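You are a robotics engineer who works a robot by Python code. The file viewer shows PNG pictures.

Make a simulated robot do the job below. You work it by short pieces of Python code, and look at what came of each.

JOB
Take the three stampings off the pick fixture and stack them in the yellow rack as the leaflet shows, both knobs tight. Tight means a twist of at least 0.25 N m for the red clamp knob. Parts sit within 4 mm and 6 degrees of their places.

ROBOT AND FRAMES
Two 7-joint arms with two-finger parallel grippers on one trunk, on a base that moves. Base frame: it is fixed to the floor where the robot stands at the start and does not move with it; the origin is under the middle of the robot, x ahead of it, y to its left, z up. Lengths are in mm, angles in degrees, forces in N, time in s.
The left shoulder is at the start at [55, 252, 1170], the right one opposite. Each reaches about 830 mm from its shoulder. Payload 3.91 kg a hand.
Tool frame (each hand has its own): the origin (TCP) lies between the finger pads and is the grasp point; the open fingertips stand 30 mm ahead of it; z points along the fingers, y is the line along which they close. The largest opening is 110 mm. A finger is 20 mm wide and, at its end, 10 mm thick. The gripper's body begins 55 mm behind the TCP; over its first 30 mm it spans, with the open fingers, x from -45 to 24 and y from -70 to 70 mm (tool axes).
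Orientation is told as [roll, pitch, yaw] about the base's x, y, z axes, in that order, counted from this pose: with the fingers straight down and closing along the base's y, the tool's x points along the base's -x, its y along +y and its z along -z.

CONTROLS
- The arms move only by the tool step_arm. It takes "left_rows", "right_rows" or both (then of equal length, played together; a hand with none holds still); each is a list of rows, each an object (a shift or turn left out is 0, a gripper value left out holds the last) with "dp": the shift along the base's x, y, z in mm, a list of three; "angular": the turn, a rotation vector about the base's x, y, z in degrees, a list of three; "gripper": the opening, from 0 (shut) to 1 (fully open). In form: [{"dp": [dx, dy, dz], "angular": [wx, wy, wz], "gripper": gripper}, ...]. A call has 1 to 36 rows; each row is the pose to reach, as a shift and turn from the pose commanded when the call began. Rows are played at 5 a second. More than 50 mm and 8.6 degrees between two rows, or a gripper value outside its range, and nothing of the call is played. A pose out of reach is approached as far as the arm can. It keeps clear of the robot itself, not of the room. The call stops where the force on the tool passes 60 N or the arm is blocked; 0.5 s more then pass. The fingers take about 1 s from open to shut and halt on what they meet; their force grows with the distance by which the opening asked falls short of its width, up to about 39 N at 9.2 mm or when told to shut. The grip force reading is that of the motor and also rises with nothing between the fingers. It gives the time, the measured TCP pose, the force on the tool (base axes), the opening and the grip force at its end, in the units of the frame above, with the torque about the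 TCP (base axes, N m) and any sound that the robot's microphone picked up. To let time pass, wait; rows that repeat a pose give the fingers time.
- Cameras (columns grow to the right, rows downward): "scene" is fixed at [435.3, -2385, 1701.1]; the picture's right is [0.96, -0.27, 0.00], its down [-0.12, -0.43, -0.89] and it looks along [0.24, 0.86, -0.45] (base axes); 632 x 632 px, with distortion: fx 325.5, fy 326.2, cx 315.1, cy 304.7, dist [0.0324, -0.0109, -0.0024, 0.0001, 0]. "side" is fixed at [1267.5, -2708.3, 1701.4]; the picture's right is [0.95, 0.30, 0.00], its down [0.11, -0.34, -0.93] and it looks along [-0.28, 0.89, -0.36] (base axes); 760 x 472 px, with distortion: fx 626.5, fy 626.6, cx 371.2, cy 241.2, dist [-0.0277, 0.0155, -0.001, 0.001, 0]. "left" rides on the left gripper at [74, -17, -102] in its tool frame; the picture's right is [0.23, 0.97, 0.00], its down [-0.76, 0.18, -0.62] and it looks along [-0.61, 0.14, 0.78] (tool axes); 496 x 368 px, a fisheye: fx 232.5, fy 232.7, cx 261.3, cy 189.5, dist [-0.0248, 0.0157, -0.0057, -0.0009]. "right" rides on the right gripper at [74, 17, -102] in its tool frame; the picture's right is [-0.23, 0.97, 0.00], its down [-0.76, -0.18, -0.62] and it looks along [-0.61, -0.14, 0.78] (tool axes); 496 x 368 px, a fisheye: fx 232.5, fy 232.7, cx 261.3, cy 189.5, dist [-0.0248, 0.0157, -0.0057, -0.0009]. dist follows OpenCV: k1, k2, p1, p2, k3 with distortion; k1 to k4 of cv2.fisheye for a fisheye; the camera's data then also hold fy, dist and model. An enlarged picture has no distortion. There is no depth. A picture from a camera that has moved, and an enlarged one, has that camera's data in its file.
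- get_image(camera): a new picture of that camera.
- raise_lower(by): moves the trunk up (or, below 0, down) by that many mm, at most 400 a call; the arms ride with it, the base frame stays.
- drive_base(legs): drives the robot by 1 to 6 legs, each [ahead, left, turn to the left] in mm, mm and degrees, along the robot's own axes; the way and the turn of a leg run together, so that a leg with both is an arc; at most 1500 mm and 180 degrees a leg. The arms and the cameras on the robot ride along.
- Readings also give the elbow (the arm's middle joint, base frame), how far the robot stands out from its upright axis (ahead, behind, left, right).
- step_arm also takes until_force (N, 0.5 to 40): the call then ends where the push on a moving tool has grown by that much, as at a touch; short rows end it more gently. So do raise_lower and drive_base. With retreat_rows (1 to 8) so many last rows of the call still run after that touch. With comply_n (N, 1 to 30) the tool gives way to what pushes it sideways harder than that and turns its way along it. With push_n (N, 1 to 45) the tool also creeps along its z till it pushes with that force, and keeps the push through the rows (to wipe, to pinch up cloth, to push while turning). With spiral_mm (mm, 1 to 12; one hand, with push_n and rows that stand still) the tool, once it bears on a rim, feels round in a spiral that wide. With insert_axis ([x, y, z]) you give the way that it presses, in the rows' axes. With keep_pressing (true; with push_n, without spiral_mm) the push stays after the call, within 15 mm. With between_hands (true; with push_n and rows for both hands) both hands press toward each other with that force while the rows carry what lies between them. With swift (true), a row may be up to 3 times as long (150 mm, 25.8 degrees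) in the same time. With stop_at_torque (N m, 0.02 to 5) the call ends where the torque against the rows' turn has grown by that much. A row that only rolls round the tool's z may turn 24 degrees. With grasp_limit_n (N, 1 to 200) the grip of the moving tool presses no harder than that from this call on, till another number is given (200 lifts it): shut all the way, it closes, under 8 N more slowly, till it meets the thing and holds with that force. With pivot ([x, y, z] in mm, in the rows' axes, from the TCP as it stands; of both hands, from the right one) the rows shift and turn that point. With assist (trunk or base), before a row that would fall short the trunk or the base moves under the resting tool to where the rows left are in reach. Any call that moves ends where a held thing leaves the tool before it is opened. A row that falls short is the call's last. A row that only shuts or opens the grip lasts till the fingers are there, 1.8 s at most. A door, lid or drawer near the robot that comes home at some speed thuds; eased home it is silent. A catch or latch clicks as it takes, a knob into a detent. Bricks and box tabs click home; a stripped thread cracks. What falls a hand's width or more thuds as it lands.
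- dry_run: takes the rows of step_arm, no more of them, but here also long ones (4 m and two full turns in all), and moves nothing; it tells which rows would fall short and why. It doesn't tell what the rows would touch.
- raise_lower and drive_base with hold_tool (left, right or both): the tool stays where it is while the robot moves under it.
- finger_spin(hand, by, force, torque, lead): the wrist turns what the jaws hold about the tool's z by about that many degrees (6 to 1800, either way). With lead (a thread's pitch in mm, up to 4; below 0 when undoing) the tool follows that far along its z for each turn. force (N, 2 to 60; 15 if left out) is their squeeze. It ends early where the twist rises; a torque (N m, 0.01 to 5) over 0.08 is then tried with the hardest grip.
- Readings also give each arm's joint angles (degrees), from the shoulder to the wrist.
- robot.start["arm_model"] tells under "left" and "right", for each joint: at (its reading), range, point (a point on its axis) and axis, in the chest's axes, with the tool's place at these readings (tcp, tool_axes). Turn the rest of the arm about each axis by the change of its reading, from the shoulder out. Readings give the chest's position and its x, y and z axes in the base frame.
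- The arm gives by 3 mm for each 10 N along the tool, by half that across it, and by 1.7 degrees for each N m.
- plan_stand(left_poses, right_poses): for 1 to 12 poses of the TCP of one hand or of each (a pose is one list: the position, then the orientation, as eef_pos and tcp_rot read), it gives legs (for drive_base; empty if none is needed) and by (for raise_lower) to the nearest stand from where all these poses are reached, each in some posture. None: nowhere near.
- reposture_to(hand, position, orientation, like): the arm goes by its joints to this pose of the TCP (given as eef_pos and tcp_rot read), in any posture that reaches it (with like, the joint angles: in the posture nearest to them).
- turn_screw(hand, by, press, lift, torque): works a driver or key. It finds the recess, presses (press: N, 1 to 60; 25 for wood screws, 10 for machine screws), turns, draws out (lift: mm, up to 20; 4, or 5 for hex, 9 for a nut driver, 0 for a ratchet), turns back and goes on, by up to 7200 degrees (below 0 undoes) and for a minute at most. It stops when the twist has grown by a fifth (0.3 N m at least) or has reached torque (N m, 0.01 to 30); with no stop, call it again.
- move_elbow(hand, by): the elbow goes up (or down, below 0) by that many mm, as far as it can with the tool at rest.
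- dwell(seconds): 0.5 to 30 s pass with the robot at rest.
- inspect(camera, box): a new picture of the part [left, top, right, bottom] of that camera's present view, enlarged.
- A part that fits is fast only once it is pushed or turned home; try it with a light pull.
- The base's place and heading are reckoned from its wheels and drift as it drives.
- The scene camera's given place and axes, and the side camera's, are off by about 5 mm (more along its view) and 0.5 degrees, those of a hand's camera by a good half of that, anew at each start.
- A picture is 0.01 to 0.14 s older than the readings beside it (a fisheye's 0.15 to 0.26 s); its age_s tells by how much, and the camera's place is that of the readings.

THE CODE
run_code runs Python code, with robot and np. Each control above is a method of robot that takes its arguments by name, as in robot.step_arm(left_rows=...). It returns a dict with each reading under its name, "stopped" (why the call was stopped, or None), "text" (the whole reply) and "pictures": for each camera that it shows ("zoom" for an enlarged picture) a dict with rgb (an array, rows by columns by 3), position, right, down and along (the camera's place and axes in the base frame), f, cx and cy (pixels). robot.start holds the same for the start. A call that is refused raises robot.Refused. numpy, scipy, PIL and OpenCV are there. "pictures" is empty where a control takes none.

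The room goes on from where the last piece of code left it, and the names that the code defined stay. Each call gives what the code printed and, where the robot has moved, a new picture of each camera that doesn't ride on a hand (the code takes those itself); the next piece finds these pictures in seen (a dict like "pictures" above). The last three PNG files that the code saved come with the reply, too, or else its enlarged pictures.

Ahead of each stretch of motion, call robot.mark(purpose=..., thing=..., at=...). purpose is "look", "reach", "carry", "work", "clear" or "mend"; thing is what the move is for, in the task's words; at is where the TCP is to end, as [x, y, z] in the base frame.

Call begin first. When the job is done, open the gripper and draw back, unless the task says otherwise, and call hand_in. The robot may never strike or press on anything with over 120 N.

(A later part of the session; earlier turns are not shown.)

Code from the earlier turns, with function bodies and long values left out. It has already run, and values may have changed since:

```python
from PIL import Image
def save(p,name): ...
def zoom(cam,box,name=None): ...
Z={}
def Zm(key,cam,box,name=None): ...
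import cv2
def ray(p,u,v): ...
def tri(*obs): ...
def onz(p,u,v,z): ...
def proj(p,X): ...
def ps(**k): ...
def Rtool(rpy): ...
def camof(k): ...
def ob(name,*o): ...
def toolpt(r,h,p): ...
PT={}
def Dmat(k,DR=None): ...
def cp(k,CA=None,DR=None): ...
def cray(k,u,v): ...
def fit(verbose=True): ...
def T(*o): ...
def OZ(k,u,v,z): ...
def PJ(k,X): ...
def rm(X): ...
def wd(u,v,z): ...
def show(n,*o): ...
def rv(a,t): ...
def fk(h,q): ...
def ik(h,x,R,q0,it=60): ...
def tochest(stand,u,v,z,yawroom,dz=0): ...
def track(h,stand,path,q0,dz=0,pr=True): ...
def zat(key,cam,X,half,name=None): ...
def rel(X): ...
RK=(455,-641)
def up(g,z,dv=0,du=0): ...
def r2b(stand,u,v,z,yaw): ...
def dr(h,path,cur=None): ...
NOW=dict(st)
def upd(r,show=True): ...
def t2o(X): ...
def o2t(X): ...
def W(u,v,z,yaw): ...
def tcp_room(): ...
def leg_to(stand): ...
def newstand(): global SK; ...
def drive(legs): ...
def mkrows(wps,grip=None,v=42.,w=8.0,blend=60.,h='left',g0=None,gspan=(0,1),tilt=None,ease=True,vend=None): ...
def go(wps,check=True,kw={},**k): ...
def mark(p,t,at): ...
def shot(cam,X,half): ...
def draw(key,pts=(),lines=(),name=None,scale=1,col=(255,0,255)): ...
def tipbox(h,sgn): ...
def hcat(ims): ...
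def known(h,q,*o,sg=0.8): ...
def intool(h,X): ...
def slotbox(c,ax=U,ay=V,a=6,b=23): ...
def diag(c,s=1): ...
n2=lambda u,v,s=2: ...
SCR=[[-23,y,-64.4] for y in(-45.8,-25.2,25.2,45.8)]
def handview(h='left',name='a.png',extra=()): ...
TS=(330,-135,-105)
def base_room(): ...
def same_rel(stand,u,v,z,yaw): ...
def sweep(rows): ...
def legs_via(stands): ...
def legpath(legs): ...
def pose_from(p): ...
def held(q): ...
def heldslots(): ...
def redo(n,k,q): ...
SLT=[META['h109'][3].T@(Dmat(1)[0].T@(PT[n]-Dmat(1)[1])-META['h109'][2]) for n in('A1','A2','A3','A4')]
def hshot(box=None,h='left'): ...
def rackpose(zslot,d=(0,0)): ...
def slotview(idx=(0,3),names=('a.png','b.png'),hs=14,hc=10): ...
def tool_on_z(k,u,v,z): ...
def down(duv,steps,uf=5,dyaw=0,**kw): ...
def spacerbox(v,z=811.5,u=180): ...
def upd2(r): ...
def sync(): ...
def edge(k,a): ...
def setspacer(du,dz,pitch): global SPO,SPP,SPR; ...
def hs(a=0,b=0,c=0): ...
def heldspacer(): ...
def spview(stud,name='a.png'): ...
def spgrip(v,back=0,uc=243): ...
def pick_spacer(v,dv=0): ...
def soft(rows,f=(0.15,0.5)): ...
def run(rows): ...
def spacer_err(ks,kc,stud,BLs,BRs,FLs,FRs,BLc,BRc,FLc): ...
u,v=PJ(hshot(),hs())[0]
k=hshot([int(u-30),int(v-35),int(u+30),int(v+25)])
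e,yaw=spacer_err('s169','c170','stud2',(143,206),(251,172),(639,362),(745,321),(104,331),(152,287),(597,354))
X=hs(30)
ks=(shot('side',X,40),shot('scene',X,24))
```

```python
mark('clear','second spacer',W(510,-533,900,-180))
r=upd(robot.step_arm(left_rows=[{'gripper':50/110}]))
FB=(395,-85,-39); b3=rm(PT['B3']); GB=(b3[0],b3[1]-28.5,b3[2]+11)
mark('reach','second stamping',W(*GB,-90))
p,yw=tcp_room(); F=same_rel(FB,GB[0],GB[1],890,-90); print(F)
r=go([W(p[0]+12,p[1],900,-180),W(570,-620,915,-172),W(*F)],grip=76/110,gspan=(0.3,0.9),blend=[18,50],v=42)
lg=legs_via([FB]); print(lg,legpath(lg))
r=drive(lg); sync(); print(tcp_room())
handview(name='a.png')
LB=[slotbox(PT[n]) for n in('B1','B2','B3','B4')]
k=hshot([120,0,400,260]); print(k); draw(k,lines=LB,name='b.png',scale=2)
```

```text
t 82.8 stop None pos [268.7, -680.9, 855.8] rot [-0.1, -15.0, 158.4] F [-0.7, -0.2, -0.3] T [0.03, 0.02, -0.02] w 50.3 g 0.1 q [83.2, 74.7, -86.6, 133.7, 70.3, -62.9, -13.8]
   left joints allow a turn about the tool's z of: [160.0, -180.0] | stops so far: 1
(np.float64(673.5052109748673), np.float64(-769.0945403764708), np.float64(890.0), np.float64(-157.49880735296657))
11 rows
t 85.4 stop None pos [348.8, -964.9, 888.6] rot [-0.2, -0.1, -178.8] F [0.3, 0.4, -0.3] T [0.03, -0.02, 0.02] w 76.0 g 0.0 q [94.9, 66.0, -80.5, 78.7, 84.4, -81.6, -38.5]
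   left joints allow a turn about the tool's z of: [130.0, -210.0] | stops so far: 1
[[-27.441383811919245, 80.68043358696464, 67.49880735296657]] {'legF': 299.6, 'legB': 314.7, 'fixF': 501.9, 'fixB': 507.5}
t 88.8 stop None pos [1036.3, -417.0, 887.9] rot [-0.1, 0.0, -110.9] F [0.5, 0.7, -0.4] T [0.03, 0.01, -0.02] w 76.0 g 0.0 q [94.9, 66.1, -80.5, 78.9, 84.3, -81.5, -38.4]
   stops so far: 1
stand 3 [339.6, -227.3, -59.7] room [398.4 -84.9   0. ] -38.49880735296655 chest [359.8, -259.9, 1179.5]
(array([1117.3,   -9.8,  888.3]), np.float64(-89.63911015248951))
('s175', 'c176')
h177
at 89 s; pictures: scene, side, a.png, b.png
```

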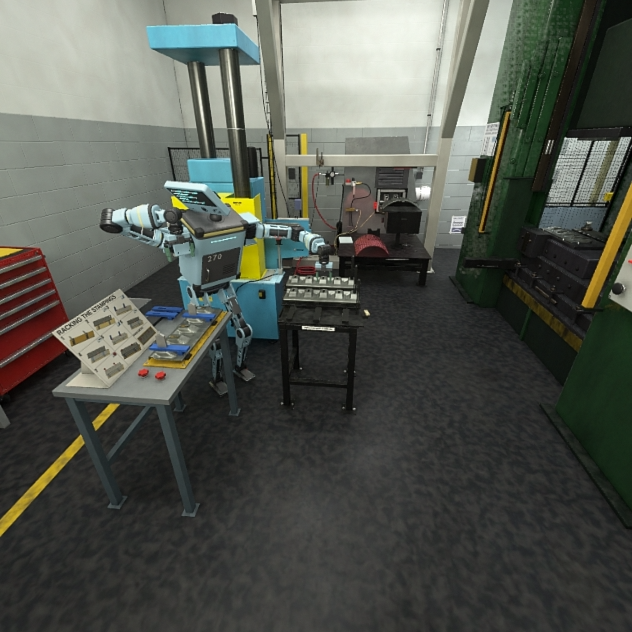

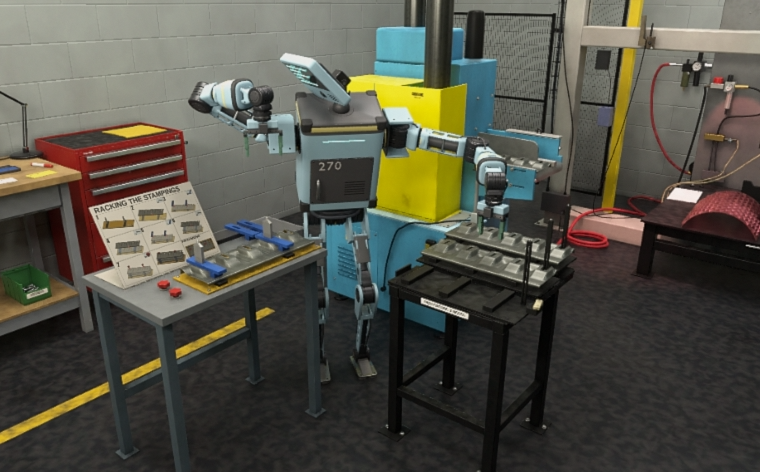

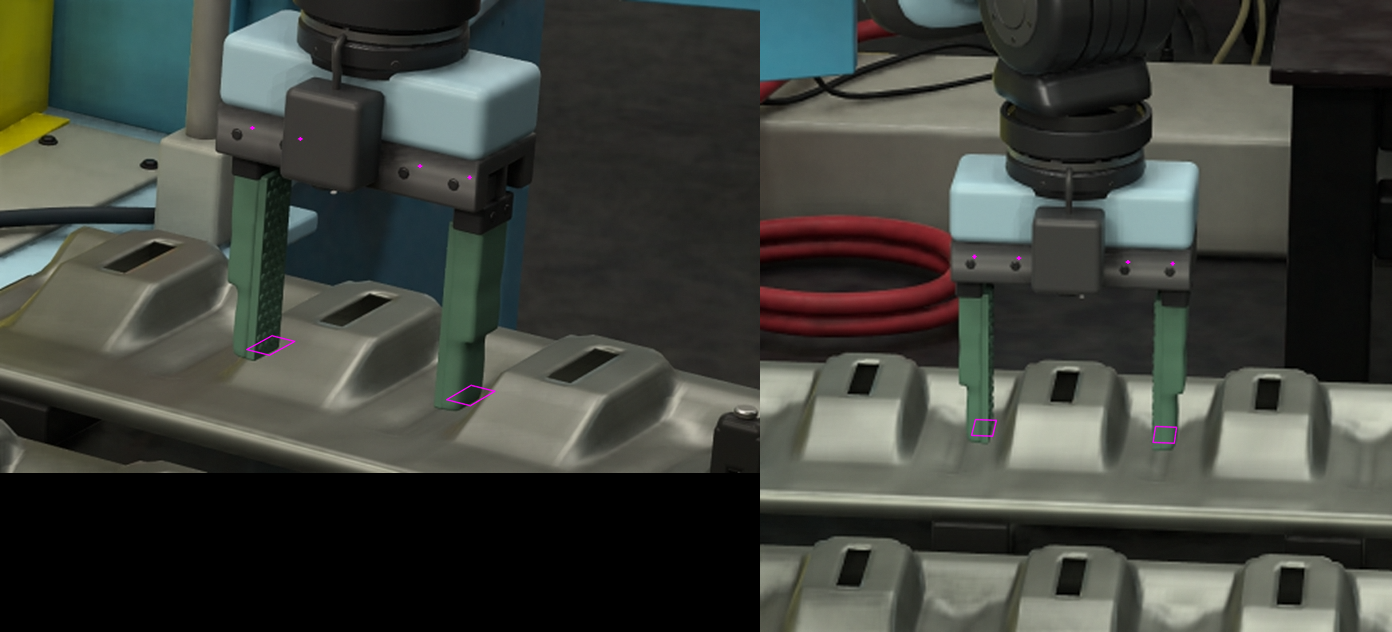

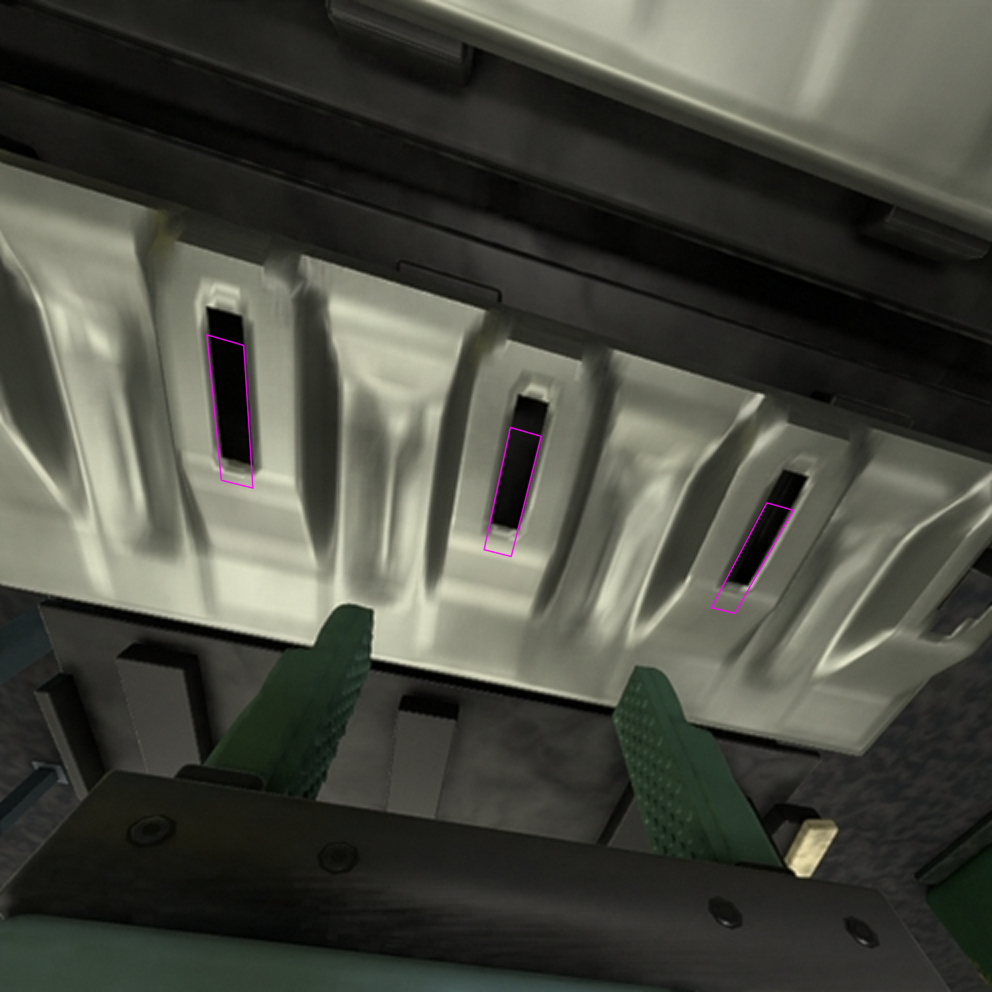

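```python
known('left',SCR[0],('s175',236.5,134),('c176',210.5,264)); known('left',SCR[2],('s175',404,173),('c176',365,270)); known('left',SCR[3],('s175',453.5,185),('c176',410,272))
ob('B2',('h177',*diag([(207,307),(242,316),(252,465),(220,458)],2)))
ob('B3',('h177',*diag([(518,394),(547,402),(517,530),(492,524)],2)))
ob('B4',('h177',*diag([(783,469),(807,476),(748,588),(727,582)],2)))
fit()
for n in('B1','B2','B3','B4','stud1','stud2'): print(n,rm(PT[n]))
print(tcp_room())
LB=[slotbox(PT[n]) for n in('B1','B2','B3','B4')]; draw('h177',lines=LB,name='b.png',scale=2)
def rowyaw(ns):
    P=np.array([rm(PT[n]) for n in ns]); return np.degrees(np.arctan(np.polyfit(P[:,0],P[:,1],1)[0]))
print(rowyaw(['B1','B2','B3','B4']))
```

```text
side [-1.54, -0.27, 3.69, -0.04, 0.4, -0.16]
scene [0.59, 0.28, 3.18, 0.42, -0.44, -0.15]
left [0.01, 0.56, 0.16, 0.07, -0.08, -0.1]
right [0.8, -0.9, 0.06, 0.1, 0.1, 0.09]
drift {0: [0.0, 0.0, 0.0], 1: [-0.7, 1.68, -0.19], 2: [1.59, 3.36, -0.19], 3: [-1.51, 0.82, -0.69]}
worst [('A3', 'h106', np.float64(1.9)), ('sp3c', 'c6', np.float64(1.8)), ('sp3c', 's6', np.float64(1.4)), ('stud1', 's4', np.float64(1.2)), ('[9.4, 43, 29.4]', 'h106', np.float64(1.2)), ('A3', 'h109', np.float64(1.2)), ('estop', 'c10', np.float64(0.9)), ('postA', 'c2', np.float64(0.8))]
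B1 [901.1  18.  771.1]
B2 [1008.3   18.1  771.1]
B3 [1114.9   17.2  771.1]
B4 [1221.7   17.1  771. ]
stud1 [ 428.  -854.8  925.9]
stud2 [ 428.5 -533.4  926. ]
(array([1116.9,  -20.4,  888.3]), np.float64(-90.22594711463431))
-0.19601257406561645
at 89 s; pictures: b.png
```

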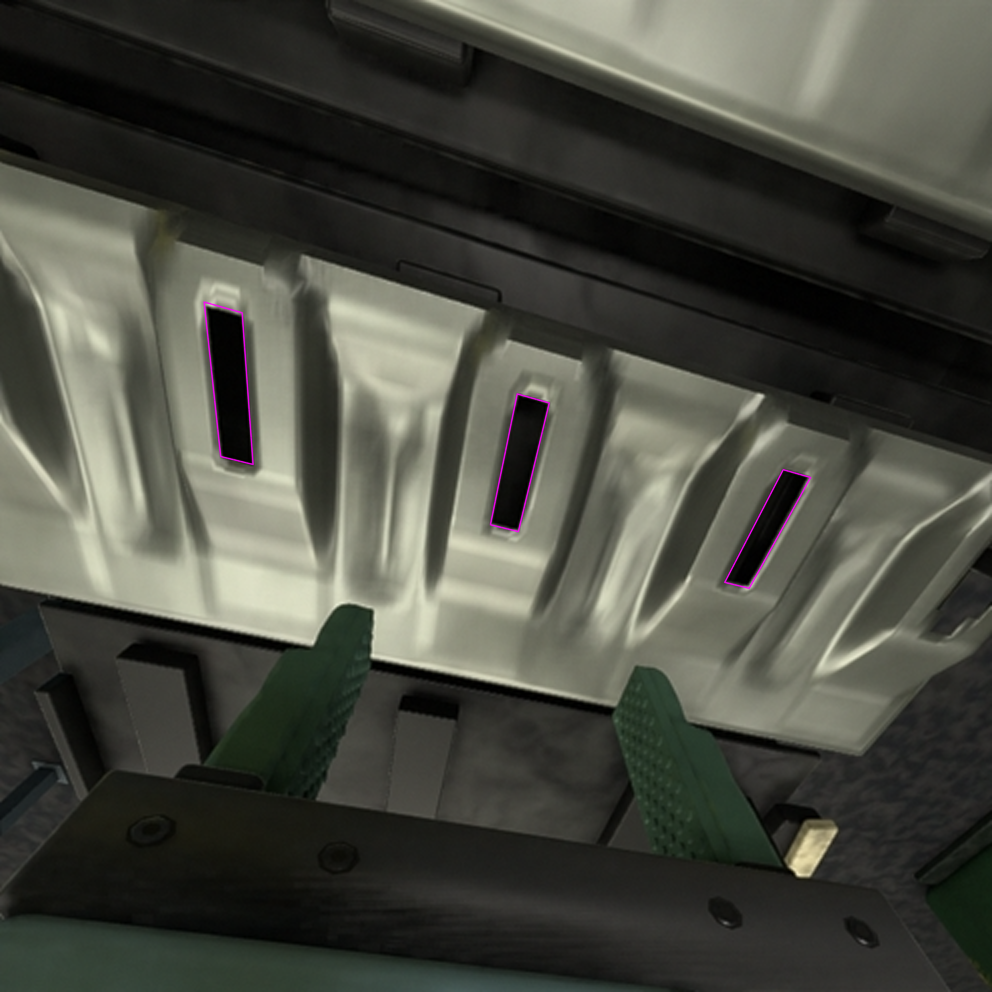

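```python
def pick_stamp(ns,thing):
    global SLT
    c=rm(PT[ns[2]]); yaw=-90+rowyaw(ns); G=(c[0],c[1]-28.5,c[2]+11.5)
    mark('reach',thing,W(*G,yaw))
    r=go([W(G[0],G[1],G[2]+45,yaw),W(*G,yaw)],v=26,blend=15)
    sync(); print(tcp_room(),G)
    if r['stopped']: return False
    r=upd(robot.step_arm(left_rows=[{'gripper':0.0}])); sync()
    SLT=[intool('left',PT[n]) for n in ns]; print(SLT)
    ka=hshot([120,0,400,260]); draw(ka,lines=heldslots()[1:],name='a.png',scale=2)
    if not 50<r['left_width']<57: return False
    mark('carry',thing,W(*RK,880,0))
    r=upd(robot.step_arm(left_rows=[{'dp':[0,0,z]} for z in(1.5,5,13,25,35,40)])); sync()
    kb=hshot([120,0,400,260]); draw(kb,lines=heldslots()[1:],name='b.png',scale=2); print(ka,kb); return True
ok=pick_stamp(['B1','B2','B3','B4'],'second stamping')
POSTS=[(1345,-181,949),(1328.5,29.5,962),(1307,243,978)]
p,yw=tcp_room(); F=same_rel(TS,457,-640.5,1000,0); print(F)
wps=[W(p[0],p[1]-57,p[2]+25,yw),W(1035,-72,925,-89),W(*F)]
rows=mkrows(wps,blend=[8,45],v=36,w=7.5); rows=soft(rows,(0.4,)); sweep(rows[:16]); print(len(rows),robot.dry_run(left_rows=rows)['text'])
```

```text
7 rows
t 90.7 stop None pos [1037.2, -406.7, 783.0] rot [-0.1, 0.0, -110.9] F [-0.2, 0.0, -0.6] T [0.01, 0.03, 0.02] w 76.0 g 0.1 q [83.9, 61.5, -81.5, 70.6, 82.7, -69.1, -41.6]
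   left joints allow a turn about the tool's z of: [130.0, -210.0] | stops so far: 1
(array([1114. ,  -11.1,  782.5]), np.float64(-90.21534066249887)) (np.float64(1114.8726387445267), np.float64(-11.275097812797938), np.float64(782.5569996813912))
t 91.7 stop None pos [1037.2, -406.6, 782.8] rot [-0.1, 0.0, -110.9] F [0.4, -0.7, -1.3] T [0.03, 0.03, -0.03] w 53.6 g 38.9 q [83.8, 61.5, -81.5, 70.5, 82.7, -69.1, -41.7]
   left joints allow a turn about the tool's z of: [130.0, -210.0] | stops so far: 1
[array([  28.3, -213. ,   11.7]), array([  28.7, -105.8,   11.5]), array([28.3,  0.8, 11.3]), array([ 28.5, 107.6,  11.1])]
t 93.2 stop None pos [1039.8, -406.1, 822.1] rot [-0.1, -0.1, -110.9] F [1.3, -0.2, -7.5] T [-0.06, 0.01, -0.01] w 53.6 g 39.1 q [87.4, 64.2, -81.4, 74.5, 83.4, -73.1, -40.6]
   left joints allow a turn about the tool's z of: [130.0, -210.0] | stops so far: 1
h178 h179
(np.float64(910.681739432695), np.float64(-178.51734606915943), np.float64(1000.0), np.float64(65.91435568488865))
[1115.8  -13.9  824.3] [(74, -165, 15), (-11, -178, -3), (174, -195, -25)]
[1115.8  -20.3  827.1] [(68, -162, 15), (-11, -175, -3), (181, -192, -25)]
[1115.8  -41.6  836.5] [(47, -153, 14), (-11, -166, -3), (202, -182, -25)]
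[1109.   -67.1  854. ] [(22, -135, 21), (14, -149, 4), (227, -165, -18)]
[1083.9  -68.8  878.1] [(24, -111, 45), (14, -124, 30), (228, -141, 9)]
[1058.7  -70.6  902.2] [(38, -87, 69), (22, -100, 56), (227, -117, 38)]
[1034.4  -74.9  924.3] [(63, -65, 84), (43, -78, 87), (214, -95, 86)]
[1025.6  -80.   930.7] [(85, -59, 74), (59, -72, 104), (194, -88, 130)]
[1019.8  -85.   934.2] [(112, -55, 58), (69, -68, 114), (181, -85, 167)]
[1014.   -90.   937.7] [(140, -51, 38), (74, -65, 119), (176, -81, 198)]
[1008.1  -95.   941.2] [(170, -48, 14), (75, -61, 119), (181, -78, 223)]
[1002.3 -100.   944.7] [(197, -44, -13), (79, -58, 114), (196, -74, 241)]
[ 996.5 -105.   948.2] [(221, -41, -44), (97, -54, 104), (206, -70, 251)]
[ 990.6 -110.   951.8] [(242, -37, -77), (123, -50, 89), (209, -67, 254)]
[ 984.8 -115.   955.3] [(260, -33, -114), (155, -47, 67), (209, -63, 249)]
[ 979.  -120.   958.8] [(274, -30, -152), (189, -43, 41), (218, -59, 236)]
29 every row is in reach
at 93 s; pictures: scene, side, a.png, b.png
```

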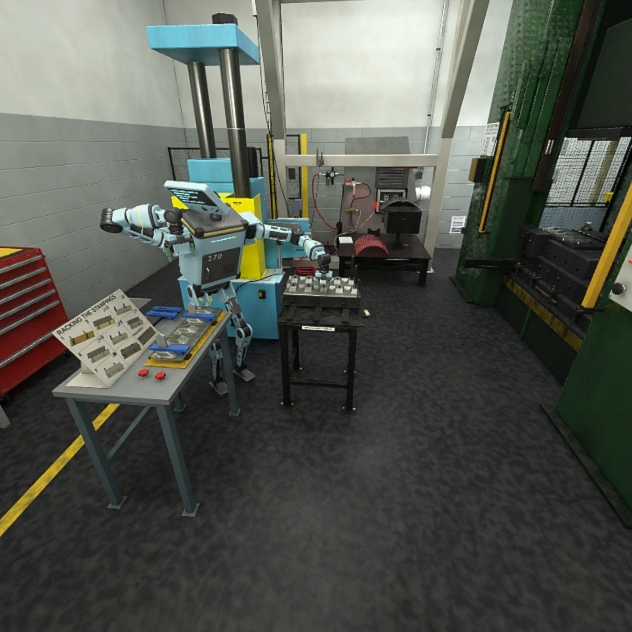

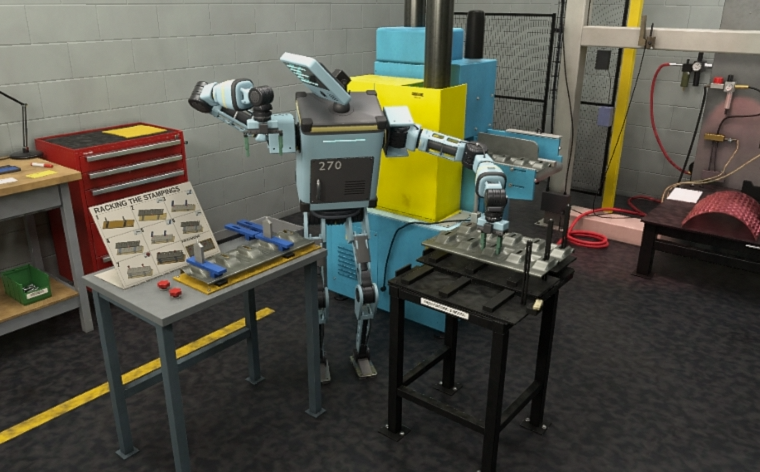

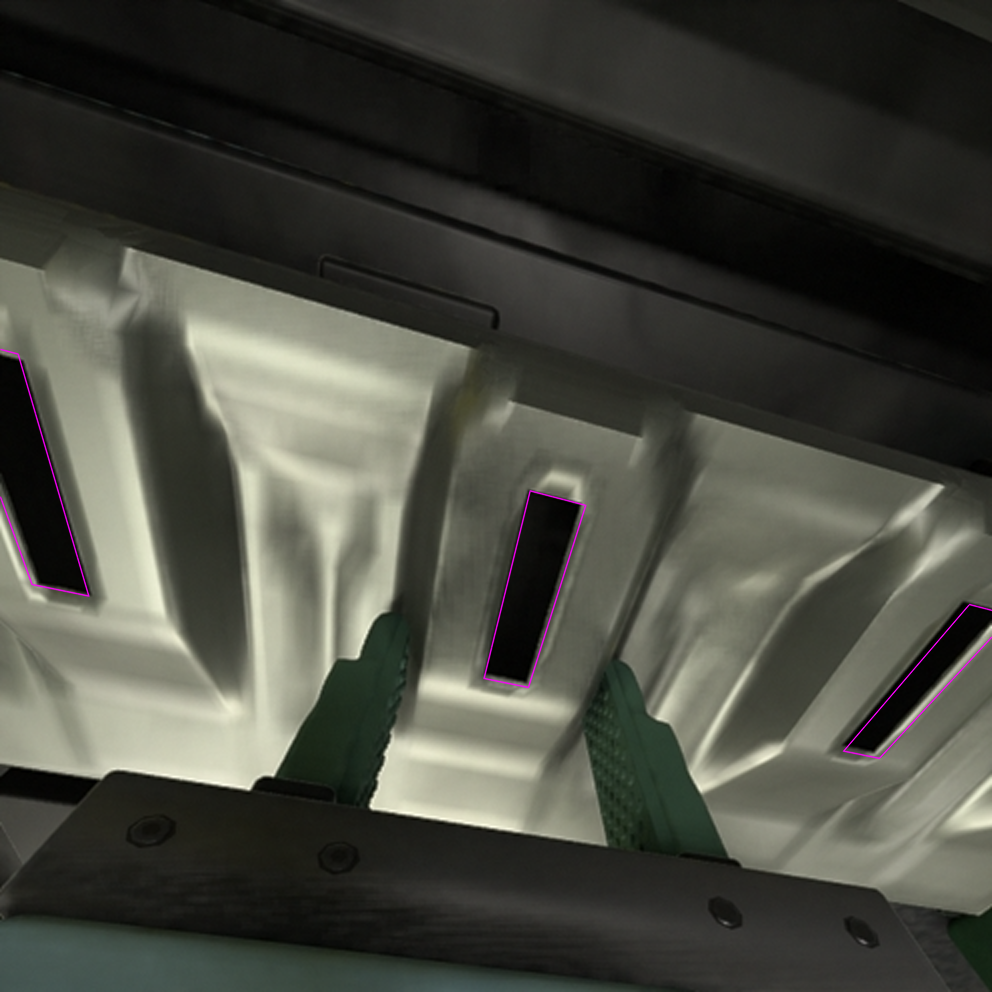

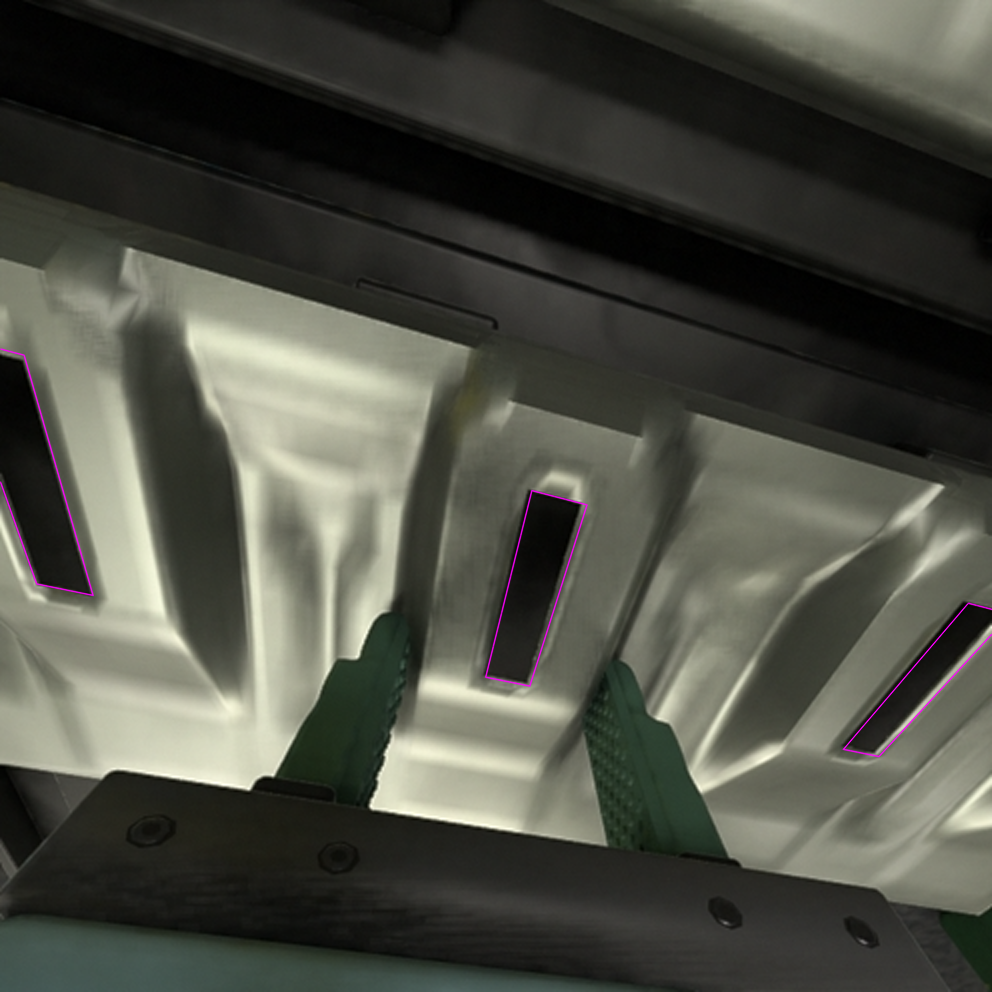

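```python
def carry_out(mid,F):
    p,yw=tcp_room(); keep=list(NOW['left_eef_pos']); p0=np.array(keep)
    c=np.array(W(p[0],p[1]-55,p[2]+22,yw)[:3]); d=c-p0
    pre=[{'dp':(d*f).tolist(),'angular':[0,0,0]} for f in(0.06,0.22,0.52,0.82,1.0)]
    NOW['left_eef_pos']=c.tolist(); rest=mkrows([W(*mid),W(*F)],blend=45,v=36,w=7.5); NOW['left_eef_pos']=keep
    return pre+[{'dp':(np.array(q['dp'])+d).tolist(),'angular':q['angular']} for q in rest]
rows=carry_out((1035,-72,925,-89),F); sweep(rows[:13])
r=run(rows)
if r and not r['stopped']:
    lg=legs_via([TS]); print(lg,legpath(lg))
    if min(legpath(lg).values())>294:
        r=drive(lg); sync(); slotview(hs=25,hc=16); handview(name='c.png')
```

```text
[1115.8  -12.9  823.8] [(75, -165, 15), (-11, -179, -3), (173, -195, -25)]
[1115.8  -21.7  827.3] [(67, -162, 15), (-11, -175, -3), (182, -192, -25)]
[1115.8  -38.2  833.9] [(50, -155, 14), (-11, -169, -3), (199, -185, -25)]
[1115.8  -54.7  840.5] [(34, -149, 14), (2, -162, -3), (215, -178, -25)]
[1115.8  -64.6  844.5] [(24, -145, 14), (12, -158, -3), (225, -175, -25)]
[1107.5  -65.4  852.8] [(23, -136, 22), (12, -150, 6), (226, -166, -16)]
[1090.8  -66.9  869.4] [(23, -120, 39), (13, -133, 23), (226, -150, 2)]
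[1065.8  -69.2  894.3] [(33, -95, 63), (17, -108, 48), (227, -125, 29)]
[1040.5  -73.   918.7] [(55, -71, 83), (35, -84, 78), (220, -100, 69)]
[1027.3  -78.6  929.7] [(79, -60, 78), (56, -73, 101), (199, -89, 119)]
[1021.3  -83.7  933.2] [(104, -56, 63), (67, -69, 112), (184, -86, 158)]
[1015.4  -88.8  936.8] [(133, -52, 43), (74, -66, 118), (176, -82, 190)]
[1009.5  -93.8  940.4] [(163, -49, 20), (75, -62, 120), (179, -78, 217)]
31 rows
t 99.9 stop None pos [786.9, -494.4, 1000.3] rot [0.3, 0.3, 45.0] F [0.0, -0.1, -6.7] T [0.03, -0.03, -0.01] w 53.6 g 39.0 q [102.0, 52.9, -73.5, 114.2, 87.3, -99.5, 165.0]
   left joints allow a turn about the tool's z of: [330.0, 0.0] | stops so far: 1
[[25.1442987391995, -82.9191449990337, -65.91435568488863]] {'legF': 296.7, 'legB': 306.9, 'fixF': 499.3, 'fixB': 513.1}
t 103.2 stop None pos [198.0, -762.8, 999.8] rot [0.2, 0.2, -21.4] F [-0.2, 0.4, -7.1] T [-0.02, -0.07, 0.02] w 53.6 g 39.0 q [102.0, 52.7, -73.5, 114.0, 87.2, -99.6, 164.9]
   stops so far: 1
stand 4 [263.3, -249.1, -126.1] room [ 333.5 -135.5    0. ] -105.48564431511136 chest [244.7, -278.5, 1180.9]
[('s180', 'c181'), ('s182', 'c183')]
('s184', 'c185')
at 103 s; pictures: scene, side, a.png, b.png, c.png
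```

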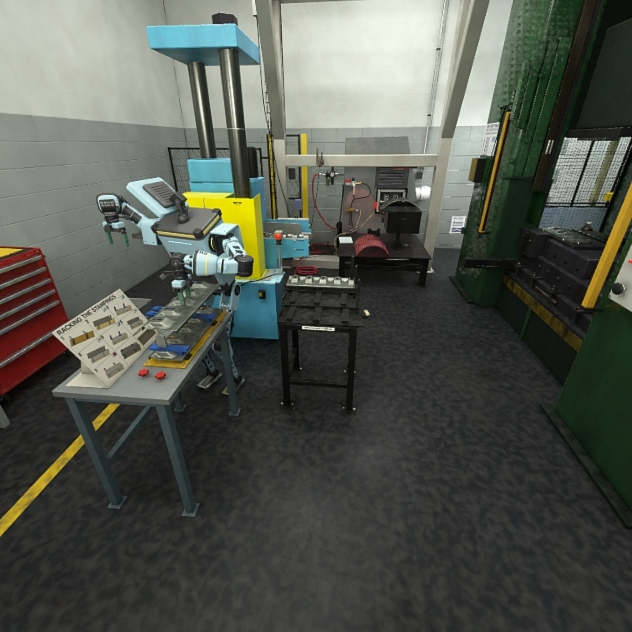

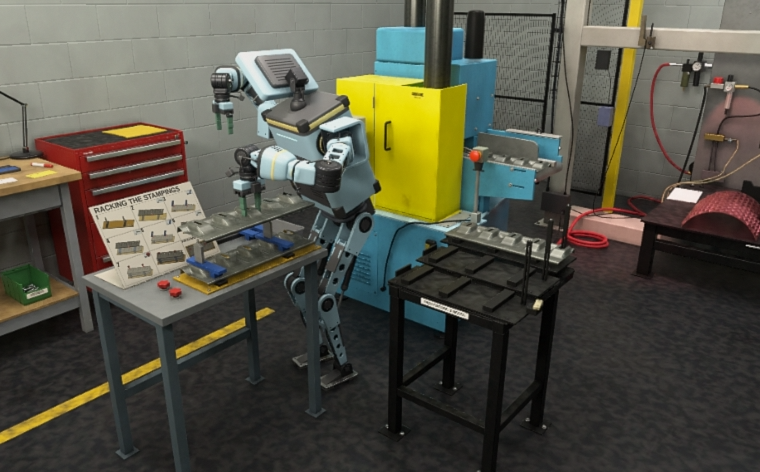

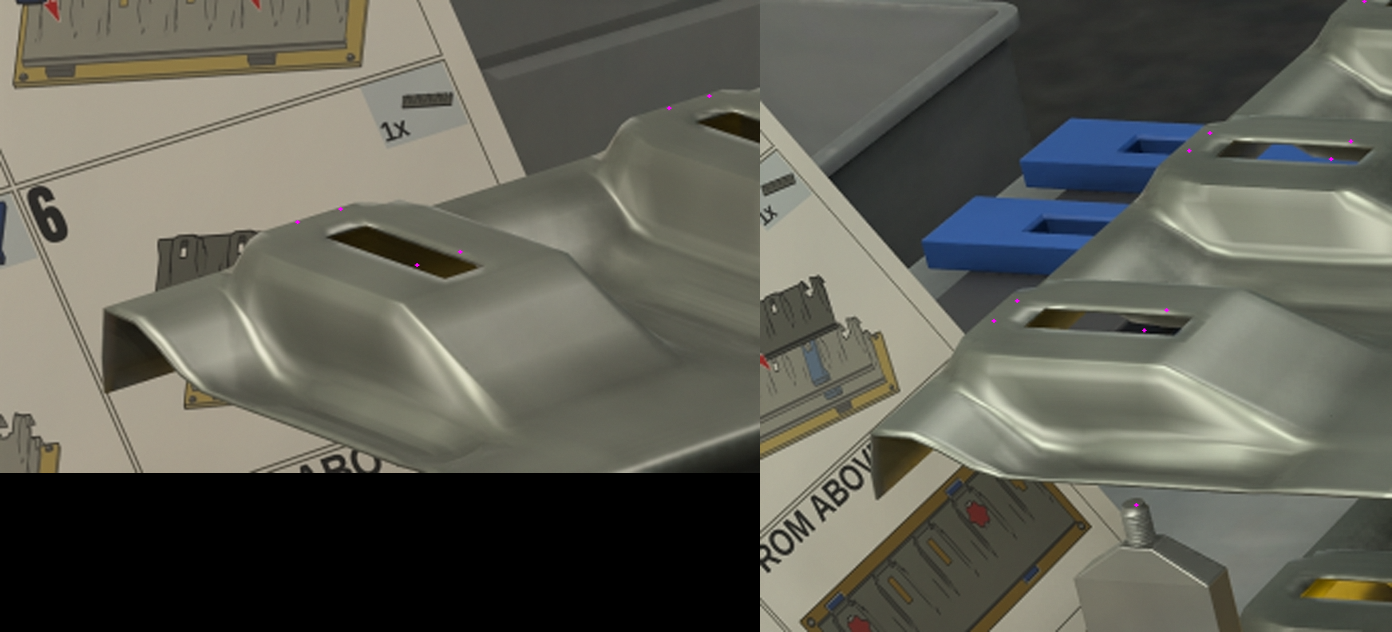

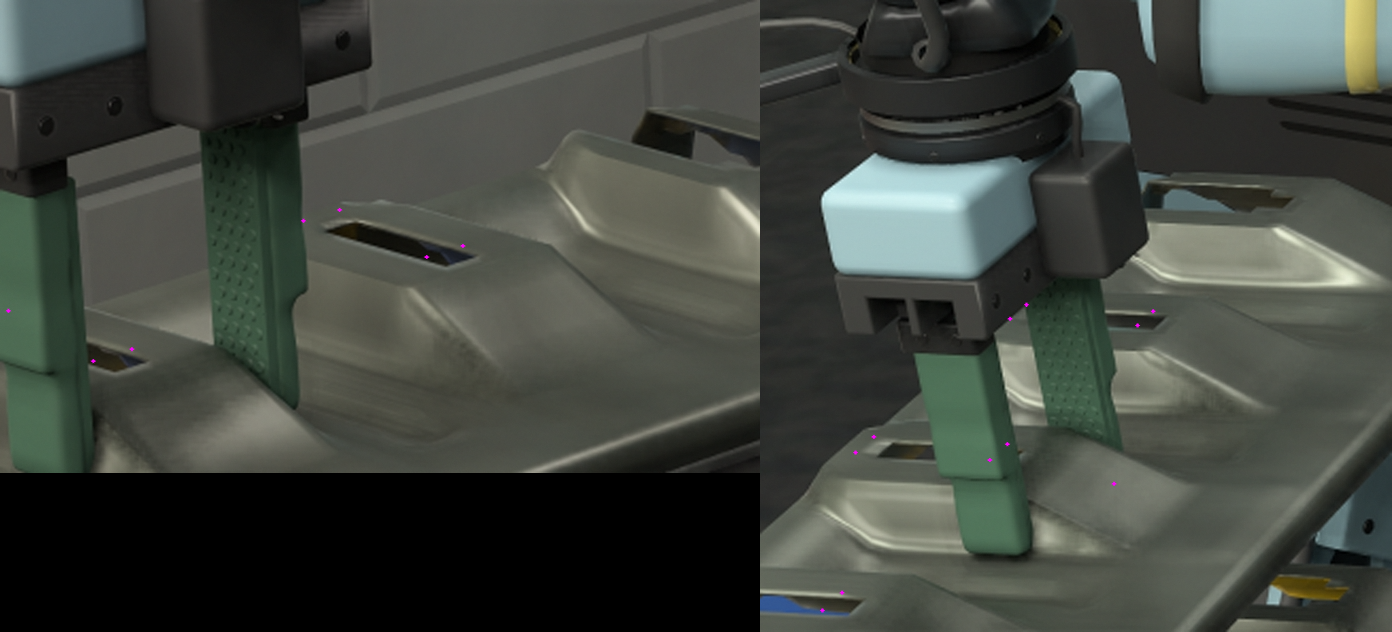

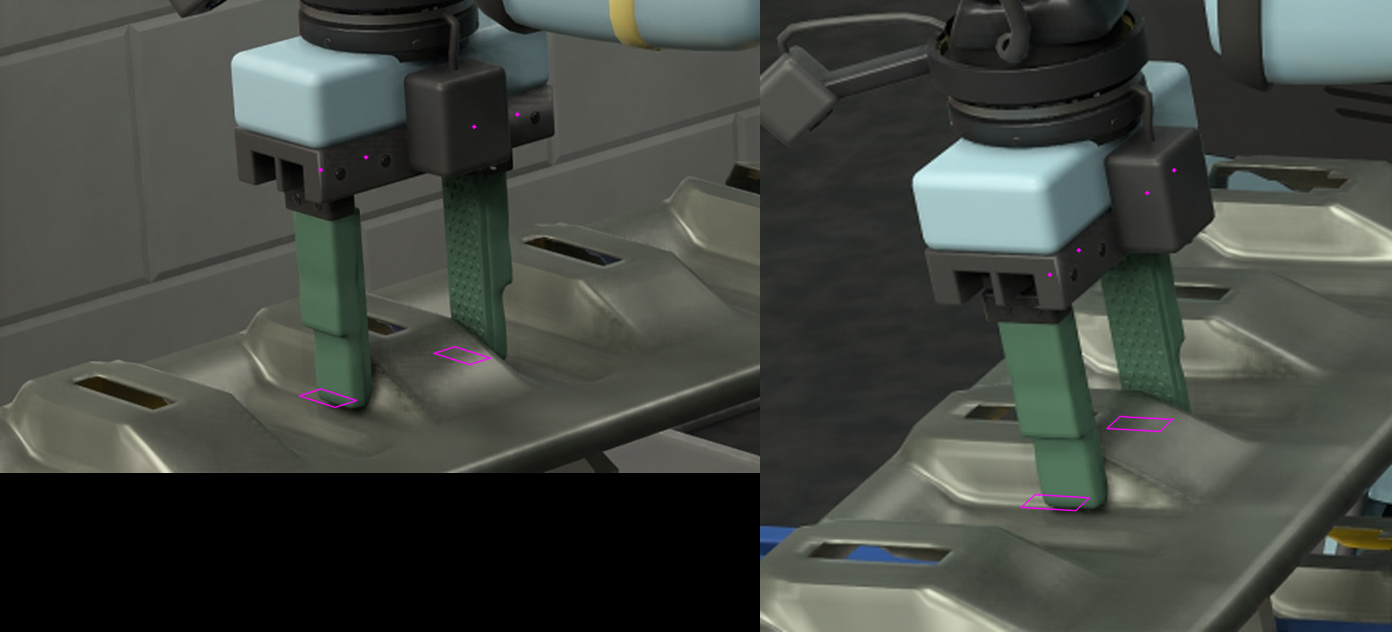

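```python
known('left',SCR[0],('s184',339.5,173),('c185',313,274)); known('left',SCR[1],('s184',385,160),('c185',341,249)); known('left',SCR[3],('s184',537,117.5))
n1=known('left',SLT[0],('s180',*diag([(326,238),(363,225),(480,266),(445,279)])),('c181',*diag([(263,329),(285,309),(431,315),(413,335)])),sg=1.0)
n4=known('left',SLT[3],('s182',*diag([(324,231),(357,221),(476,257),(447,267)])),sg=1.0)
fit(); print(rm(PT[n1]),rm(PT[n4]),[rm(held(s)) for s in SLT])
P=rackpose(932); print(P)
mark('carry','second stamping',W(*rackpose(871)))
r=go([W(P[0],P[1],P[2]+25,P[3]),W(*P)],v=18,blend=15); sync()
print([rm(held(s)) for s in SLT],tcp_room(),NOW['left_tcp_rot'])
slotview()
u,v=PJ(hshot(),held(SLT[3]))[0]; k=hshot([int(u-45),int(v-45),int(u+45),int(v+45)]); draw(k,pts=[PT['stud2']]+heldslots()[3][:4],name='c.png',scale=1.5); print(k)
```

```text
side [-1.86, -0.66, 3.73, -0.05, 0.41, -0.14]
scene [0.77, -0.04, 3.72, 0.41, -0.45, -0.14]
left [-0.02, 0.54, 0.17, 0.07, -0.07, -0.09]
right [0.74, -1.18, -0.07, 0.14, 0.09, 0.08]
drift {0: [0.0, 0.0, 0.0], 1: [-0.81, 1.8, -0.2], 2: [1.28, 3.53, -0.16], 3: [-1.74, 0.51, -0.65], 4: [2.94, 0.45, -0.36]}
worst [('A3', 'h106', np.float64(1.9)), ('sp3c', 'c6', np.float64(1.8)), ('sp3c', 's6', np.float64(1.4)), ('stud1', 's4', np.float64(1.2)), ('A3', 'h109', np.float64(1.1)), ('[9.4, 43, 29.4]', 'h106', np.float64(1.1)), ('estop', 'c10', np.float64(0.9)), ('postA', 'c2', np.float64(0.8))]
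[ 431.6 -851.1  986.1] [ 434.  -530.3  988.5] [array([ 431.9, -850.4,  987.3]), array([ 432.2, -743.3,  988. ]), array([ 433.5, -636.7,  988.7]), array([ 434.1, -529.8,  989.3])]
(np.float64(457.087474857356), np.float64(-641.8804903371279), np.float64(943.4086348016642), np.float64(-0.12925489733914783))
6 rows
t 104.8 stop None pos [191.9, -764.4, 943.0] rot [0.2, 0.0, -21.0] F [1.3, 0.4, -7.1] T [0.02, -0.08, -0.02] w 53.6 g 39.0 q [96.1, 51.8, -76.1, 112.2, 80.8, -94.4, 164.2]
   left joints allow a turn about the tool's z of: [330.0, -10.0] | stops so far: 1
[array([ 428.2, -855.2,  930. ]), array([ 427.7, -748. ,  930.8]), array([ 428.2, -641.4,  931.4]), array([ 427.9, -534.6,  932.1])] (array([ 456.5, -642.3,  942.7]), np.float64(0.002394742976235875)) [0.24797757873126858, 0.051355749307435694, -20.94135666352637]
[('s186', 'c187'), ('s188', 'c189')]
h191
at 105 s; pictures: scene, side, a.png, b.png, c.png
```

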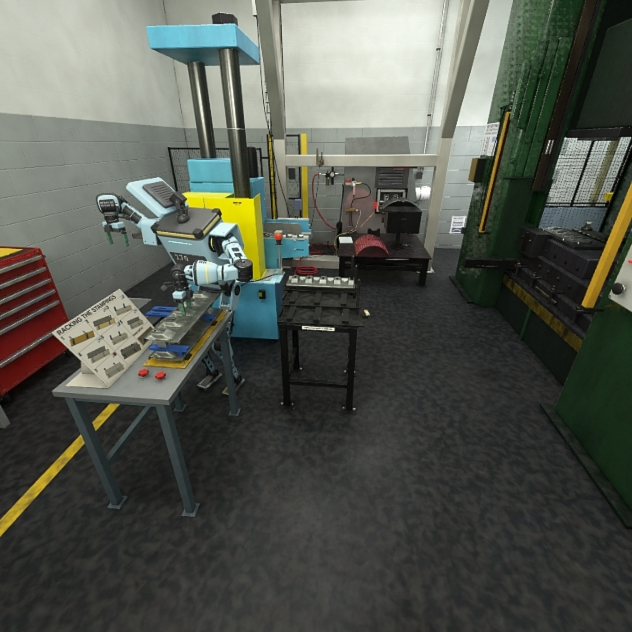

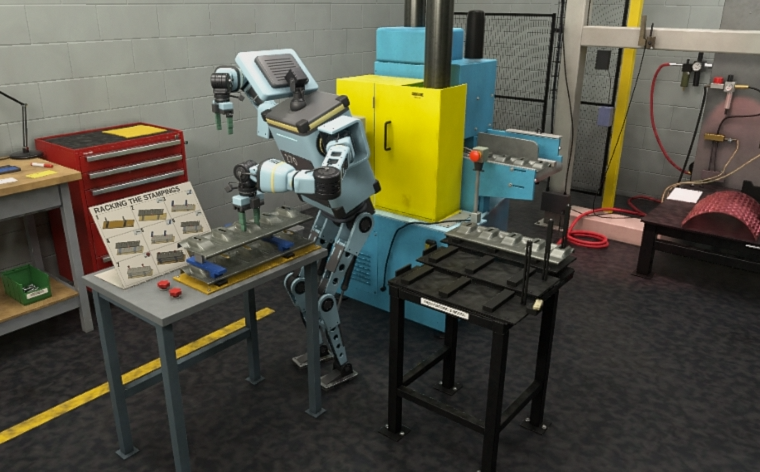

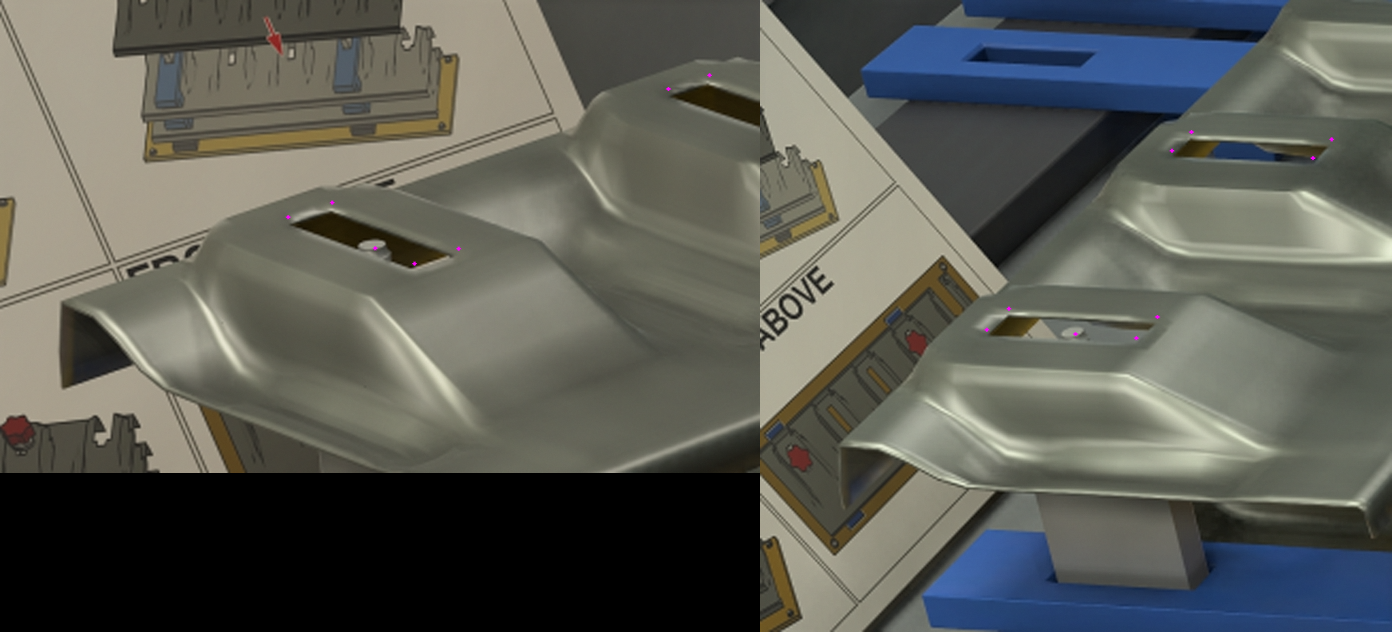

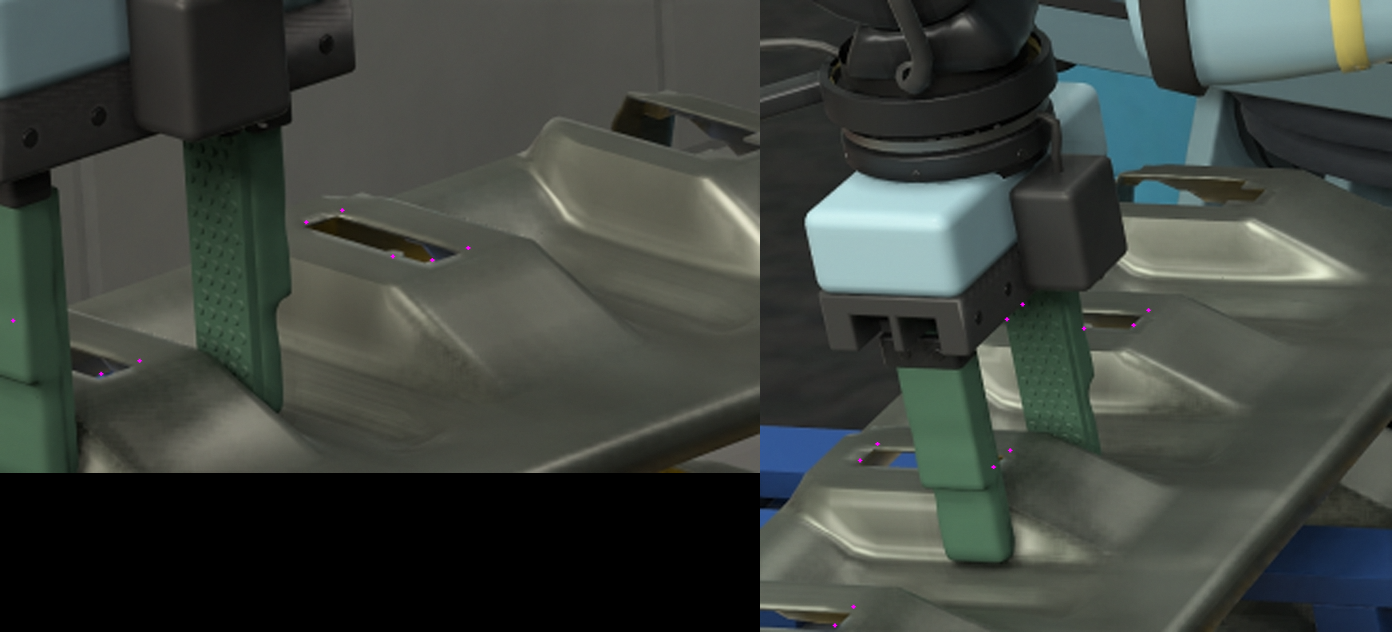

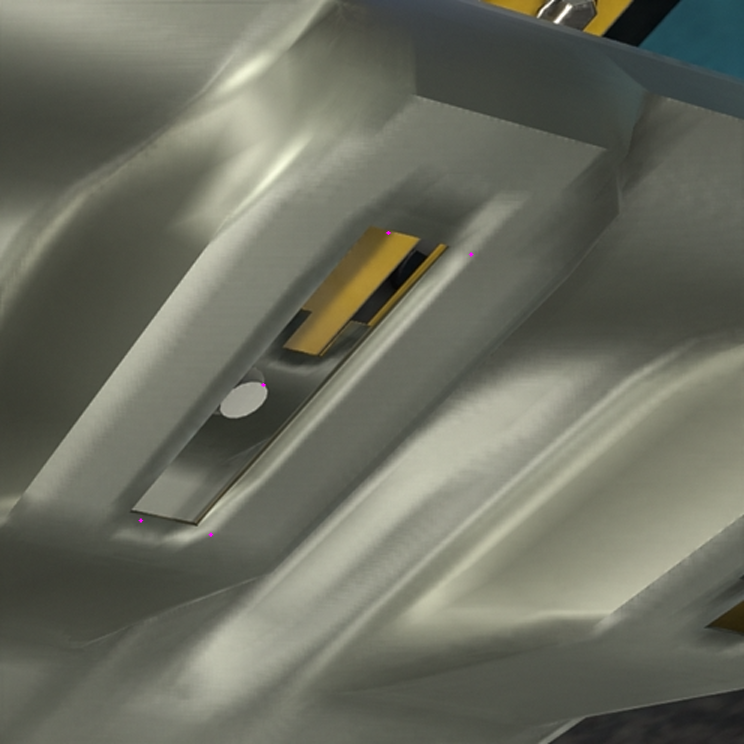

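```python
X1,e=T(('s186',*diag([(293,224),(331,211),(454,255),(415,268)])),('c187',*diag([(229,336),(249,315),(397,321),(380,343)]))); print('slot1',rm(X1),e)
print('stud1',rm(T(('s186',372,244),('c187',313,331))[0]), rm(PT['stud1']), rm(PT['stud2']))
for z in (930,930.5,931,931.5): print(z,rm(OZ('s188',*diag([(307,227),(340,216),(461,253),(432,263)]),z)))
print('slot4 front',rm(T(('s188',446.5,258),('c189',382,321.5))[0]))
for a,b,q in [((30,137),(218,317),SCR[0]),((98,116),(248,289),SCR[1])]:
    X,e=T(('s188',*a),('c189',*b)); print('screw',rm(X),rm(held(q)),e)
k='h191'; cs=[(370,226),(447,245),(197,524),(130,512)]
print(np.mean([tool_on_z(k,*n2(*c,1.5),12) for c in cs],0),[tool_on_z(k,*n2(243,399,1.5),z) for z in (15,16,17)])
```

```text
slot1 [ 428.1 -855.4  928.4] [0.0, 0.0]
stud1 [ 428.3 -855.8  927.6] [ 428.4 -855.1  926.3] [ 428.8 -533.8  926.4]
930 [ 427.  -533.3  930. ]
930.5 [ 428.1 -534.3  930.5]
931 [ 429.3 -535.3  931. ]
931.5 [ 430.4 -536.3  931.5]
slot4 front [ 452.7 -537.4  932. ]
screw [ 478.9 -686.5 1006.3] [ 479.5 -688.4 1006.9] [0.2, 0.2]
screw [ 479.1 -666.1 1006.4] [ 479.5 -667.8 1006.9] [0.1, 0.1]
[ 29.2 106.4  12. ] [array([ 26. , 106.4,  15. ]), array([ 25.6, 107.4,  16. ]), array([ 25.2, 108.5,  17. ])]
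at 105 s; pictures: none, as the robot has not moved
```

```python
r=down((1.8,-0.2),[0,0.7,1.3]+[2]*12+[3,4]+[5]*3+[3,2]+[2]*6,dyaw=-0.48)
sync(); print([rm(held(s)) for s in SLT])
slotview(hs=45,hc=28)
```

```text
t 106.1 stop stopped in row 4 (left hand): the force on the tool changed by as much as was asked; the commanded pose now lies on the row's line, as far along as the tool got pos [193.2, -765.8, 942.1] rot [-0.2, 0.0, -21.4] F [0.1, -1.7, -6.0] T [0.01, -0.11, -0.02] w 53.6 g 38.8 q [95.9, 52.1, -76.1, 112.7, 80.3, -94.4, 163.9]
   left joints allow a turn about the tool's z of: [330.0, -10.0] | stops so far: 1 | stopped in row 4 (left hand): the force on the tool changed by as much as was asked; the commanded pose now lies on the row's line, as far along as the tool got
[array([ 427.7, -855.7,  931.1]), array([ 428.1, -748.6,  931.1]), array([ 429.4, -642. ,  930.9]), array([ 430.1, -535.1,  930.8])]
[('s192', 'c193'), ('s194', 'c195')]
at 106 s; pictures: scene, side, a.png, b.png
```

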